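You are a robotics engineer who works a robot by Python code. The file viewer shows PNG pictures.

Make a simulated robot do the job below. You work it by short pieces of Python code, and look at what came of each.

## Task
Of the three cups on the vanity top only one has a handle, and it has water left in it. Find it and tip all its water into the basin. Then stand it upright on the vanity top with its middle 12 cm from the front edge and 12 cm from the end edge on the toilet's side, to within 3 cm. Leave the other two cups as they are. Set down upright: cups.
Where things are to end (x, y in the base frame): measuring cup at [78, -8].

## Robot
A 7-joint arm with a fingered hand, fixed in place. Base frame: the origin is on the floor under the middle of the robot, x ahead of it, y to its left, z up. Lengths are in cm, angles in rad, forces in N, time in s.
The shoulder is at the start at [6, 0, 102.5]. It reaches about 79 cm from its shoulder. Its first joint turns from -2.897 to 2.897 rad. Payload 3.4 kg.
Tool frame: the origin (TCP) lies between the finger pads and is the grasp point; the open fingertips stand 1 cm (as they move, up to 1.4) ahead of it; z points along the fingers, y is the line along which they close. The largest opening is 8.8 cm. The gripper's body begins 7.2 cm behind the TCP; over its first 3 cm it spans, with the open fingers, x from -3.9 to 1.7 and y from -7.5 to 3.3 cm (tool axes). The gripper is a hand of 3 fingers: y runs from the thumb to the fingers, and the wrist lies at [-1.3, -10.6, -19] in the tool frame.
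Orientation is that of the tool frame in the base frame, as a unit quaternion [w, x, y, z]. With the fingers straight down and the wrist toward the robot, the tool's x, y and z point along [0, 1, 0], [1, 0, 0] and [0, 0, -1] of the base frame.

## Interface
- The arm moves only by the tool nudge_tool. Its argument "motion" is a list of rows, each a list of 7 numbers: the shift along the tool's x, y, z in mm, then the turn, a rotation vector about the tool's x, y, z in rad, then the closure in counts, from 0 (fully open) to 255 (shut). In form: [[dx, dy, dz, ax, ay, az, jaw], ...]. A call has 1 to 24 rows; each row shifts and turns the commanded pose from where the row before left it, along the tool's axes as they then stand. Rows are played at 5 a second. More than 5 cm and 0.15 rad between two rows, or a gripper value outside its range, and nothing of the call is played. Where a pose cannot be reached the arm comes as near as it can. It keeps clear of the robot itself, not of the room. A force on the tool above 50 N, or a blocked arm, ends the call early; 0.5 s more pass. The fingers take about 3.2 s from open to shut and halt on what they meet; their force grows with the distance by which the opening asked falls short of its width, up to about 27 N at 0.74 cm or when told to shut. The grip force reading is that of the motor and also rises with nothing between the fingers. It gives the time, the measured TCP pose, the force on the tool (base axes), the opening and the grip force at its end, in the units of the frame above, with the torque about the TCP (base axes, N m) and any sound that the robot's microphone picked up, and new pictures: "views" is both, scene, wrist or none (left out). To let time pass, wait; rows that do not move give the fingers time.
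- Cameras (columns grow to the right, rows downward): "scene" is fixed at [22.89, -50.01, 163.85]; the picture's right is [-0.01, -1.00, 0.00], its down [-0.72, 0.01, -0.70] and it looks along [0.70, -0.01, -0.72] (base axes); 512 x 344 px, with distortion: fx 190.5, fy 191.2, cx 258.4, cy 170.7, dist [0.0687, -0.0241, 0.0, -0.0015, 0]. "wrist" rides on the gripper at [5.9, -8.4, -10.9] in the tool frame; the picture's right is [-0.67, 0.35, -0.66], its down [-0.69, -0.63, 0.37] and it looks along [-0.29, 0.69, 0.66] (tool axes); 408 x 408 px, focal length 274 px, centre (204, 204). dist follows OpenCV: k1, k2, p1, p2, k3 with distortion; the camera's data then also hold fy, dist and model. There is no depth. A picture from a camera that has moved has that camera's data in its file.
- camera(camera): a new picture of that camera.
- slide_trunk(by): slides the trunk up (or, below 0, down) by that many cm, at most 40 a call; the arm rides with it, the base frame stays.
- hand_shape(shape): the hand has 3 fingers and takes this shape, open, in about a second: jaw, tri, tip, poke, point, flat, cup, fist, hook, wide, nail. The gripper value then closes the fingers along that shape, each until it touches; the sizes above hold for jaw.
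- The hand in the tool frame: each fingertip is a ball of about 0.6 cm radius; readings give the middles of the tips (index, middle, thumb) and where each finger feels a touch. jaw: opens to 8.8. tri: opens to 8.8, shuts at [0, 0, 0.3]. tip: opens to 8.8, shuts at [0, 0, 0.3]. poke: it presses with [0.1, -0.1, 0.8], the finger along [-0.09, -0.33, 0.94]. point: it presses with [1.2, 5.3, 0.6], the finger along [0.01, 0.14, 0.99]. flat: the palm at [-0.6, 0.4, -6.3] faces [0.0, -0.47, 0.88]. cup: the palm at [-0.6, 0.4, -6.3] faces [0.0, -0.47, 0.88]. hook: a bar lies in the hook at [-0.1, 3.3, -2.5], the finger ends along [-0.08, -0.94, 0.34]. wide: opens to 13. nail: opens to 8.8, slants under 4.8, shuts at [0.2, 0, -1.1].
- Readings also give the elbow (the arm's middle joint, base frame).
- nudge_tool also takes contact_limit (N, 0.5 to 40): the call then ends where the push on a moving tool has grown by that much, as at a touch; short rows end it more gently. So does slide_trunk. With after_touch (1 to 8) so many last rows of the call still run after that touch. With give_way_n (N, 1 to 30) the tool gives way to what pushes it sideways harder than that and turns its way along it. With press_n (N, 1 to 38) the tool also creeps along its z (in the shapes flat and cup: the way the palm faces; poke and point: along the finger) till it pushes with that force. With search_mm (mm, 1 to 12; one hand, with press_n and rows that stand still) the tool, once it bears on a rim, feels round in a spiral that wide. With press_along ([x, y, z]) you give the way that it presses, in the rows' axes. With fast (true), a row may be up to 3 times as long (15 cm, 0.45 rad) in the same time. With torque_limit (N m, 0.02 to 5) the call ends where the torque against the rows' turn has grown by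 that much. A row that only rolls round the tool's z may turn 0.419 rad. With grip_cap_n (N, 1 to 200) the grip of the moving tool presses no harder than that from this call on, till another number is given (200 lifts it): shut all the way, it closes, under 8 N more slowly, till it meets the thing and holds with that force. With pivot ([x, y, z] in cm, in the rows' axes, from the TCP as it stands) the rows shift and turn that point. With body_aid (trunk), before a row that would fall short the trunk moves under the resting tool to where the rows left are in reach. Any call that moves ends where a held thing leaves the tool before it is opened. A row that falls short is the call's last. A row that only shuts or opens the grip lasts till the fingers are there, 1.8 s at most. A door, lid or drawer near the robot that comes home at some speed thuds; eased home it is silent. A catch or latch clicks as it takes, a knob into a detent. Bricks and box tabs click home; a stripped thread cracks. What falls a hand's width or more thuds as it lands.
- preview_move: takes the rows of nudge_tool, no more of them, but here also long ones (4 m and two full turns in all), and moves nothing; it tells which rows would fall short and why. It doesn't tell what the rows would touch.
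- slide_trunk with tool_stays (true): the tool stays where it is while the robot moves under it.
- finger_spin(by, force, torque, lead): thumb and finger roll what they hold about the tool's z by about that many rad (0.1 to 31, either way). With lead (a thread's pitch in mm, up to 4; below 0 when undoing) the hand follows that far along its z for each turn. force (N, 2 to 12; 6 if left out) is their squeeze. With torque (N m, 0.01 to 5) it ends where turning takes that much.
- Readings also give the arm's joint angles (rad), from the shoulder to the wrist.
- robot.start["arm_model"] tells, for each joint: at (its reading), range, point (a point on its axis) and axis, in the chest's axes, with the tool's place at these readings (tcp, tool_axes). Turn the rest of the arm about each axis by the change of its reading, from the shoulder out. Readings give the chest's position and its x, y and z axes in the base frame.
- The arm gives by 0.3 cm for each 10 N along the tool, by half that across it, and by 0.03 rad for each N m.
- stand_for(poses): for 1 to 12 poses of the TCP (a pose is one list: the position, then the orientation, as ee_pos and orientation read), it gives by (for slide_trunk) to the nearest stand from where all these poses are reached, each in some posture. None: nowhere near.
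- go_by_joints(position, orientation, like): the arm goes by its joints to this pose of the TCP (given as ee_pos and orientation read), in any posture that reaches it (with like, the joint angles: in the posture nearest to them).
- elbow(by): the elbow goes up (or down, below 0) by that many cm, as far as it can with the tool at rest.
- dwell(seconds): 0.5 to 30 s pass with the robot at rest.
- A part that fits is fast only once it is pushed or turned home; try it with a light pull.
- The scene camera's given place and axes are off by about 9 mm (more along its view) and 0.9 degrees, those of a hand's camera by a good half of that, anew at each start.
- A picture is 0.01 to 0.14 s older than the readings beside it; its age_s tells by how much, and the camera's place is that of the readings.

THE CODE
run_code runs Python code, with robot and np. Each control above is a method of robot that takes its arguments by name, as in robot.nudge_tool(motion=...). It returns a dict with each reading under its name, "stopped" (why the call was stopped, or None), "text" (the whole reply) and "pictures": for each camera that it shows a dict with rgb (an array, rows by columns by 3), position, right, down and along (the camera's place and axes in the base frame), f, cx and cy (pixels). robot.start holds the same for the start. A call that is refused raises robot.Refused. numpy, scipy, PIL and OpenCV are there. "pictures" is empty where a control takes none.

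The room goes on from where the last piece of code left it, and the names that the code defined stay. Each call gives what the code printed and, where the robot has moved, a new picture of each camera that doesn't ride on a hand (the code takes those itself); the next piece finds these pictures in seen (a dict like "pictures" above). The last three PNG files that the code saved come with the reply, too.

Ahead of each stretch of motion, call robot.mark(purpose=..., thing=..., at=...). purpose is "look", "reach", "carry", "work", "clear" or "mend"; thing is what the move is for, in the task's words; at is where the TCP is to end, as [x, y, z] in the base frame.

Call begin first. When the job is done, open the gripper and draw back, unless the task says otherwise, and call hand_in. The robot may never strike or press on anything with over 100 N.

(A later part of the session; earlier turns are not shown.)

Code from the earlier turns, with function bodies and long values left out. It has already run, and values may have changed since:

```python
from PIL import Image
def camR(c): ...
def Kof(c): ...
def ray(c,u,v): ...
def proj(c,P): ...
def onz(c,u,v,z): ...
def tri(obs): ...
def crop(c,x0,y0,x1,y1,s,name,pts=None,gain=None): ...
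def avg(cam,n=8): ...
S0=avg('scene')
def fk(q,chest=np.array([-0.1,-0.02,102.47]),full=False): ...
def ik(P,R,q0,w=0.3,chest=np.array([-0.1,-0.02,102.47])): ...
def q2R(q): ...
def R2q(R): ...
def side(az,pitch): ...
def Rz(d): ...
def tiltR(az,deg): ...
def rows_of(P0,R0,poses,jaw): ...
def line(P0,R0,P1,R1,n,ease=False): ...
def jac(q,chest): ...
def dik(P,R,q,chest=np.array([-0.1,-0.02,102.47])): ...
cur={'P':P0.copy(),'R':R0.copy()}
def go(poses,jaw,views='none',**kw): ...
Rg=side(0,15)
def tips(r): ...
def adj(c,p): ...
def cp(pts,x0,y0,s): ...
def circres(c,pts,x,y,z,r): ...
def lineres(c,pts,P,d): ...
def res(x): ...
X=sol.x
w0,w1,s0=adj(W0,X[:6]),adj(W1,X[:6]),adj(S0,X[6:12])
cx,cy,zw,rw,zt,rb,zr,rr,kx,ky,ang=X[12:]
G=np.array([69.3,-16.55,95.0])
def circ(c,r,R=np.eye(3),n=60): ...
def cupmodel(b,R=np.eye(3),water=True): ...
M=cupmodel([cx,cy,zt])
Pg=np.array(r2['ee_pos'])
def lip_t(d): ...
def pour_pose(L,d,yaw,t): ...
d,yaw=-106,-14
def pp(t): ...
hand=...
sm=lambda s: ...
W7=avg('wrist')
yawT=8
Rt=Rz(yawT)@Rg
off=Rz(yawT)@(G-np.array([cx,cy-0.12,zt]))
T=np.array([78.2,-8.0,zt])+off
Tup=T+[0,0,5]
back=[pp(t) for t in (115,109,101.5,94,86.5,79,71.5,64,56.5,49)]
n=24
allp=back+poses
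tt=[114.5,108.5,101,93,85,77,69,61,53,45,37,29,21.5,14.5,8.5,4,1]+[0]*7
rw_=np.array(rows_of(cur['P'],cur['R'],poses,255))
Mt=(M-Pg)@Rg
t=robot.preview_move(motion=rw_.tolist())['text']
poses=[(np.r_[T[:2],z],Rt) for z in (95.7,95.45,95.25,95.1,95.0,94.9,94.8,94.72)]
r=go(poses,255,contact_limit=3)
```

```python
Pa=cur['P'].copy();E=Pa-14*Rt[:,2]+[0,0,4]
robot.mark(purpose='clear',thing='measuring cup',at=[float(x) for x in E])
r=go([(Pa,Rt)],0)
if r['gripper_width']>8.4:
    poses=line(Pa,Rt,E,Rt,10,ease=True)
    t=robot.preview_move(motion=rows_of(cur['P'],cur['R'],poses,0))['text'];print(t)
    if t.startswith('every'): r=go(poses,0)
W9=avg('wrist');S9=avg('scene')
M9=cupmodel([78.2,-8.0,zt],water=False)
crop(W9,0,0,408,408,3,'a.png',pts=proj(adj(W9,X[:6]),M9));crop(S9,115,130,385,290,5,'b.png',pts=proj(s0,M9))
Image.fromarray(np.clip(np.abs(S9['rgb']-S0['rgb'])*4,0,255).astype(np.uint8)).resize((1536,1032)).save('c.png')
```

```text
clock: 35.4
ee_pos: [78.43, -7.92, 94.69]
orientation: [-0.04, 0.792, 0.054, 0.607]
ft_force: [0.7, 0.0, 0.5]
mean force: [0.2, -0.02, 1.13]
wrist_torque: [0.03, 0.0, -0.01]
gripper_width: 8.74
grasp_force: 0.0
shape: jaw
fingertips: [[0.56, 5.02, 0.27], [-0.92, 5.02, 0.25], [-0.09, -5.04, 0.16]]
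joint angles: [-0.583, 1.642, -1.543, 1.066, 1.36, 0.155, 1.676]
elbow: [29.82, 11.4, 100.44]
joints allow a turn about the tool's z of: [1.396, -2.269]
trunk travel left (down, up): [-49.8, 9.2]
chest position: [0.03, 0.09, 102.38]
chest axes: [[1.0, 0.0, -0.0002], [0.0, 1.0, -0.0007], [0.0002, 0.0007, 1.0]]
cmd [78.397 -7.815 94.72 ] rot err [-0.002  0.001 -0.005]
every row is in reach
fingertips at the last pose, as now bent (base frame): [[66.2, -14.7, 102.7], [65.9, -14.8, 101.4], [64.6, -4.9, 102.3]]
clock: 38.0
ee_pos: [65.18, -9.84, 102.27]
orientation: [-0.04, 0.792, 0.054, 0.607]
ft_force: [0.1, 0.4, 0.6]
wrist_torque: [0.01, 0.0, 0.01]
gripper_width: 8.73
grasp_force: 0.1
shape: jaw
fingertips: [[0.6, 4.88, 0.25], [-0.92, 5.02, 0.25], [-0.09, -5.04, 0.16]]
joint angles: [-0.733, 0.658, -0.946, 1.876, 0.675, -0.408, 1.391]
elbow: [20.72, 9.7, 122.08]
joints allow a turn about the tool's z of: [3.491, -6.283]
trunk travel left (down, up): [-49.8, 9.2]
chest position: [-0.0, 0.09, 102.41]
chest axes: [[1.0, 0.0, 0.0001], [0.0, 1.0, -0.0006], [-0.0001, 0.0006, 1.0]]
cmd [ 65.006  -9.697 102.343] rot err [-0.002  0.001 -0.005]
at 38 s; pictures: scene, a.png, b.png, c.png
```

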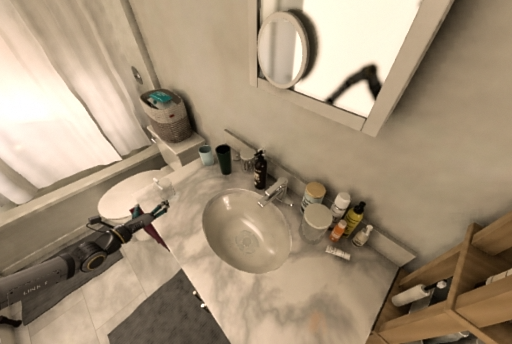

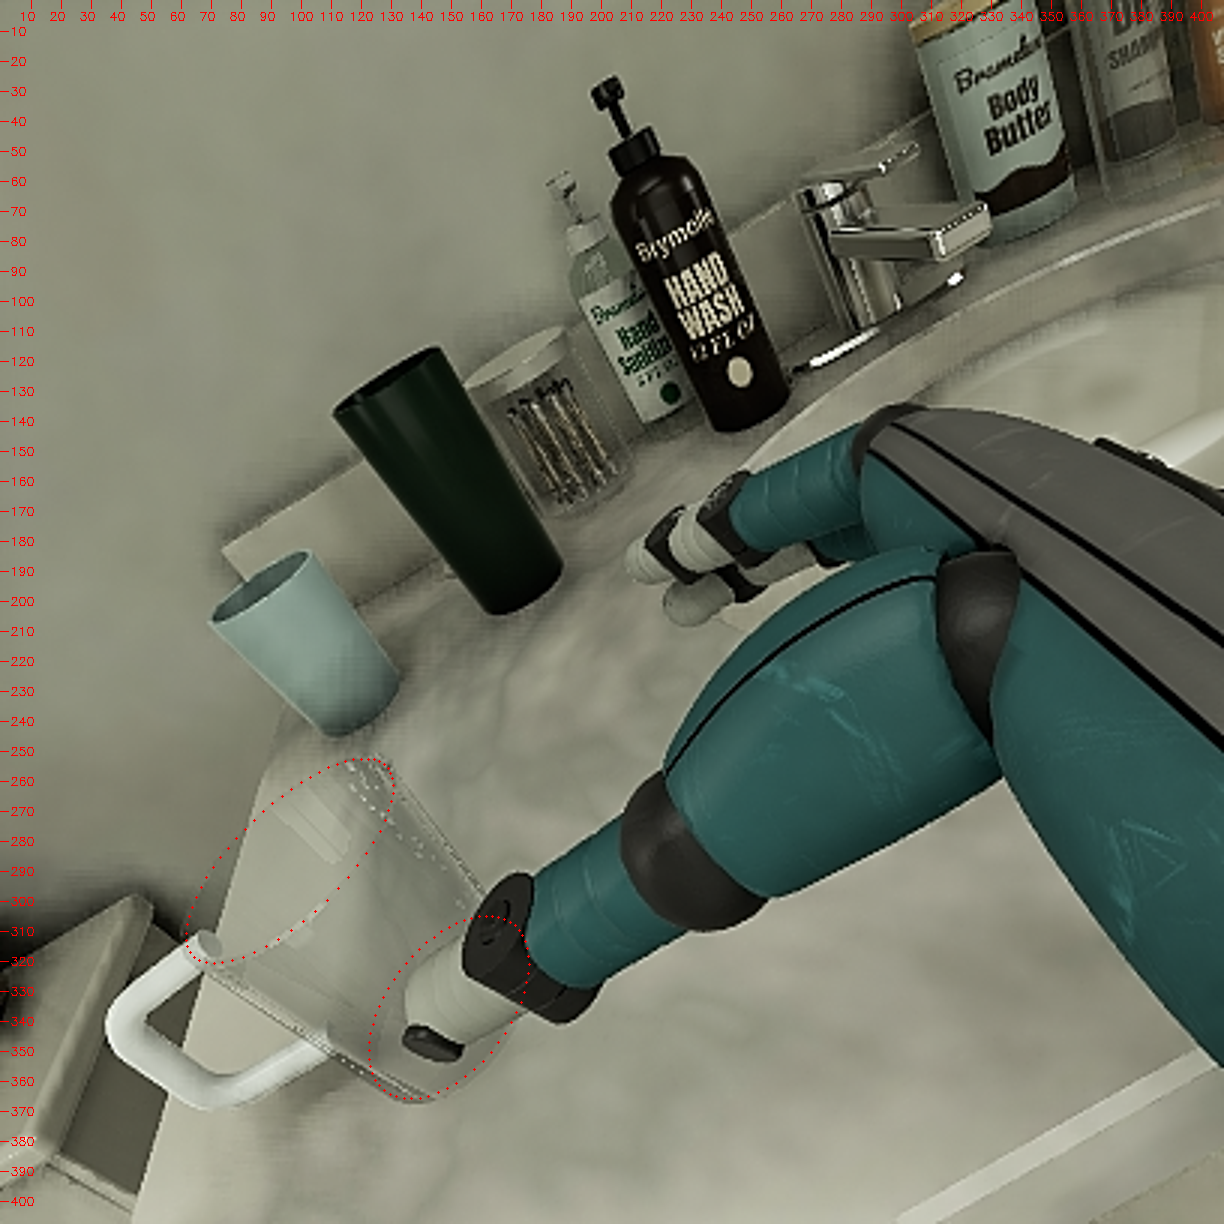

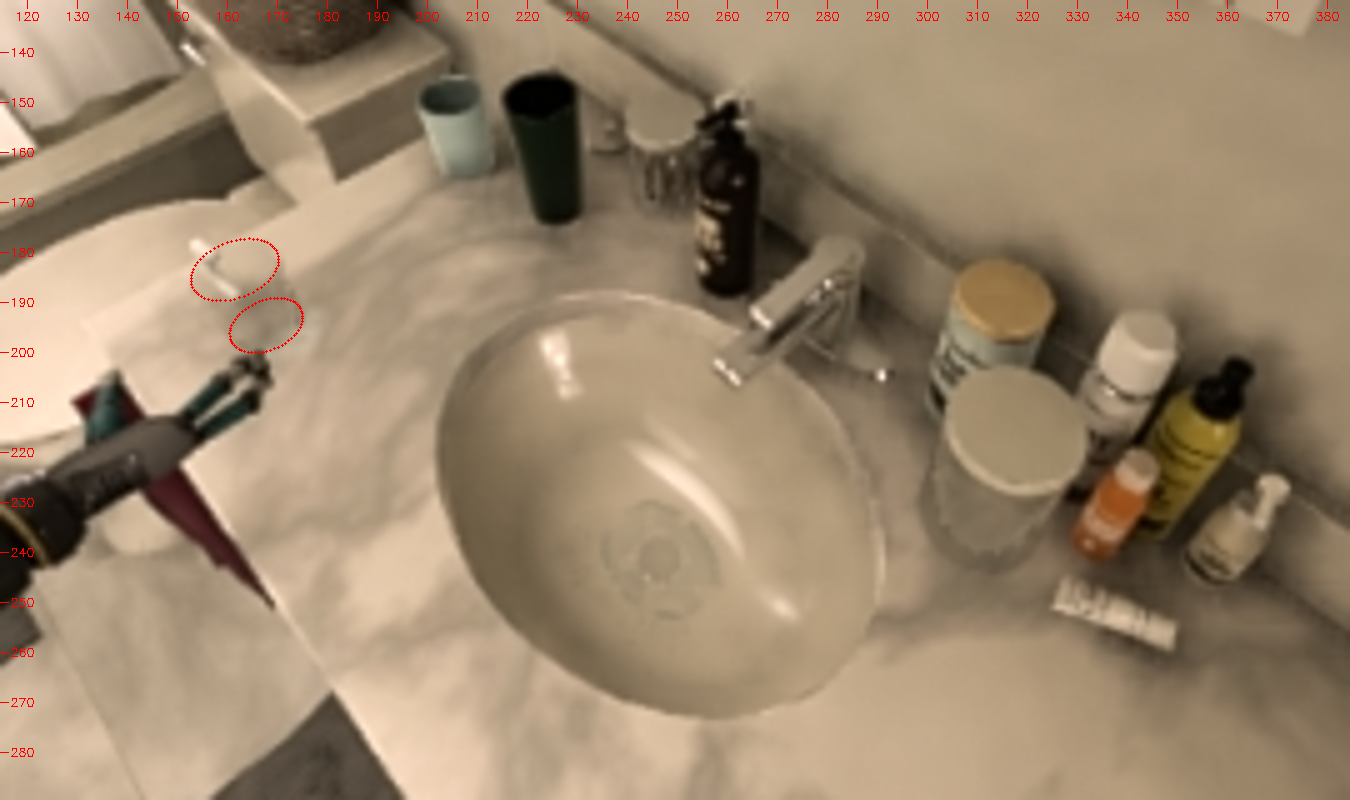

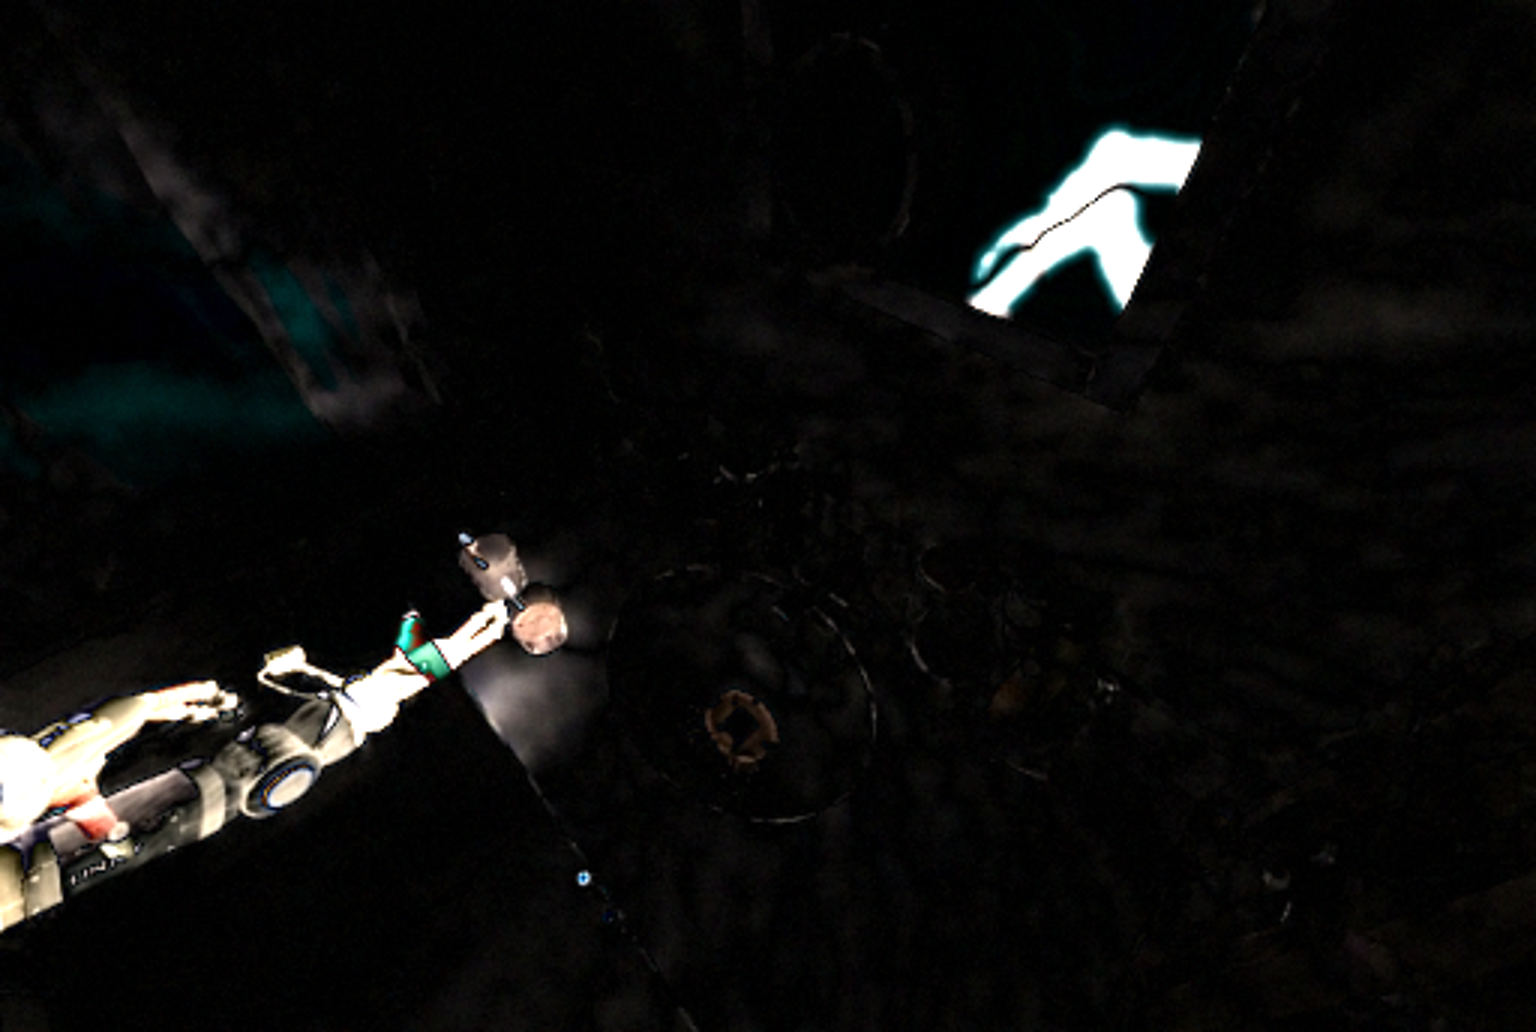

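```python
w9=adj(W9,X[:6]);c=np.array([78.2,-8.0])
for nm,pts in (('front',[(895,1220),(1200,1052)]),('end',[(133,1220),(205,975)])):
    a,b=[onz(w9,u/3-.5,v/3-.5,zt)[:2] for u,v in pts];t=(b-a)/np.linalg.norm(b-a);e=c-a
    print(nm,abs(t[0]*e[1]-t[1]*e[0]))
```

```text
front 11.641301956717653
end 12.217974416164342
at 38 s; pictures: none, as the robot has not moved
```

Request:
hand_in()

```text
Handed in.
```

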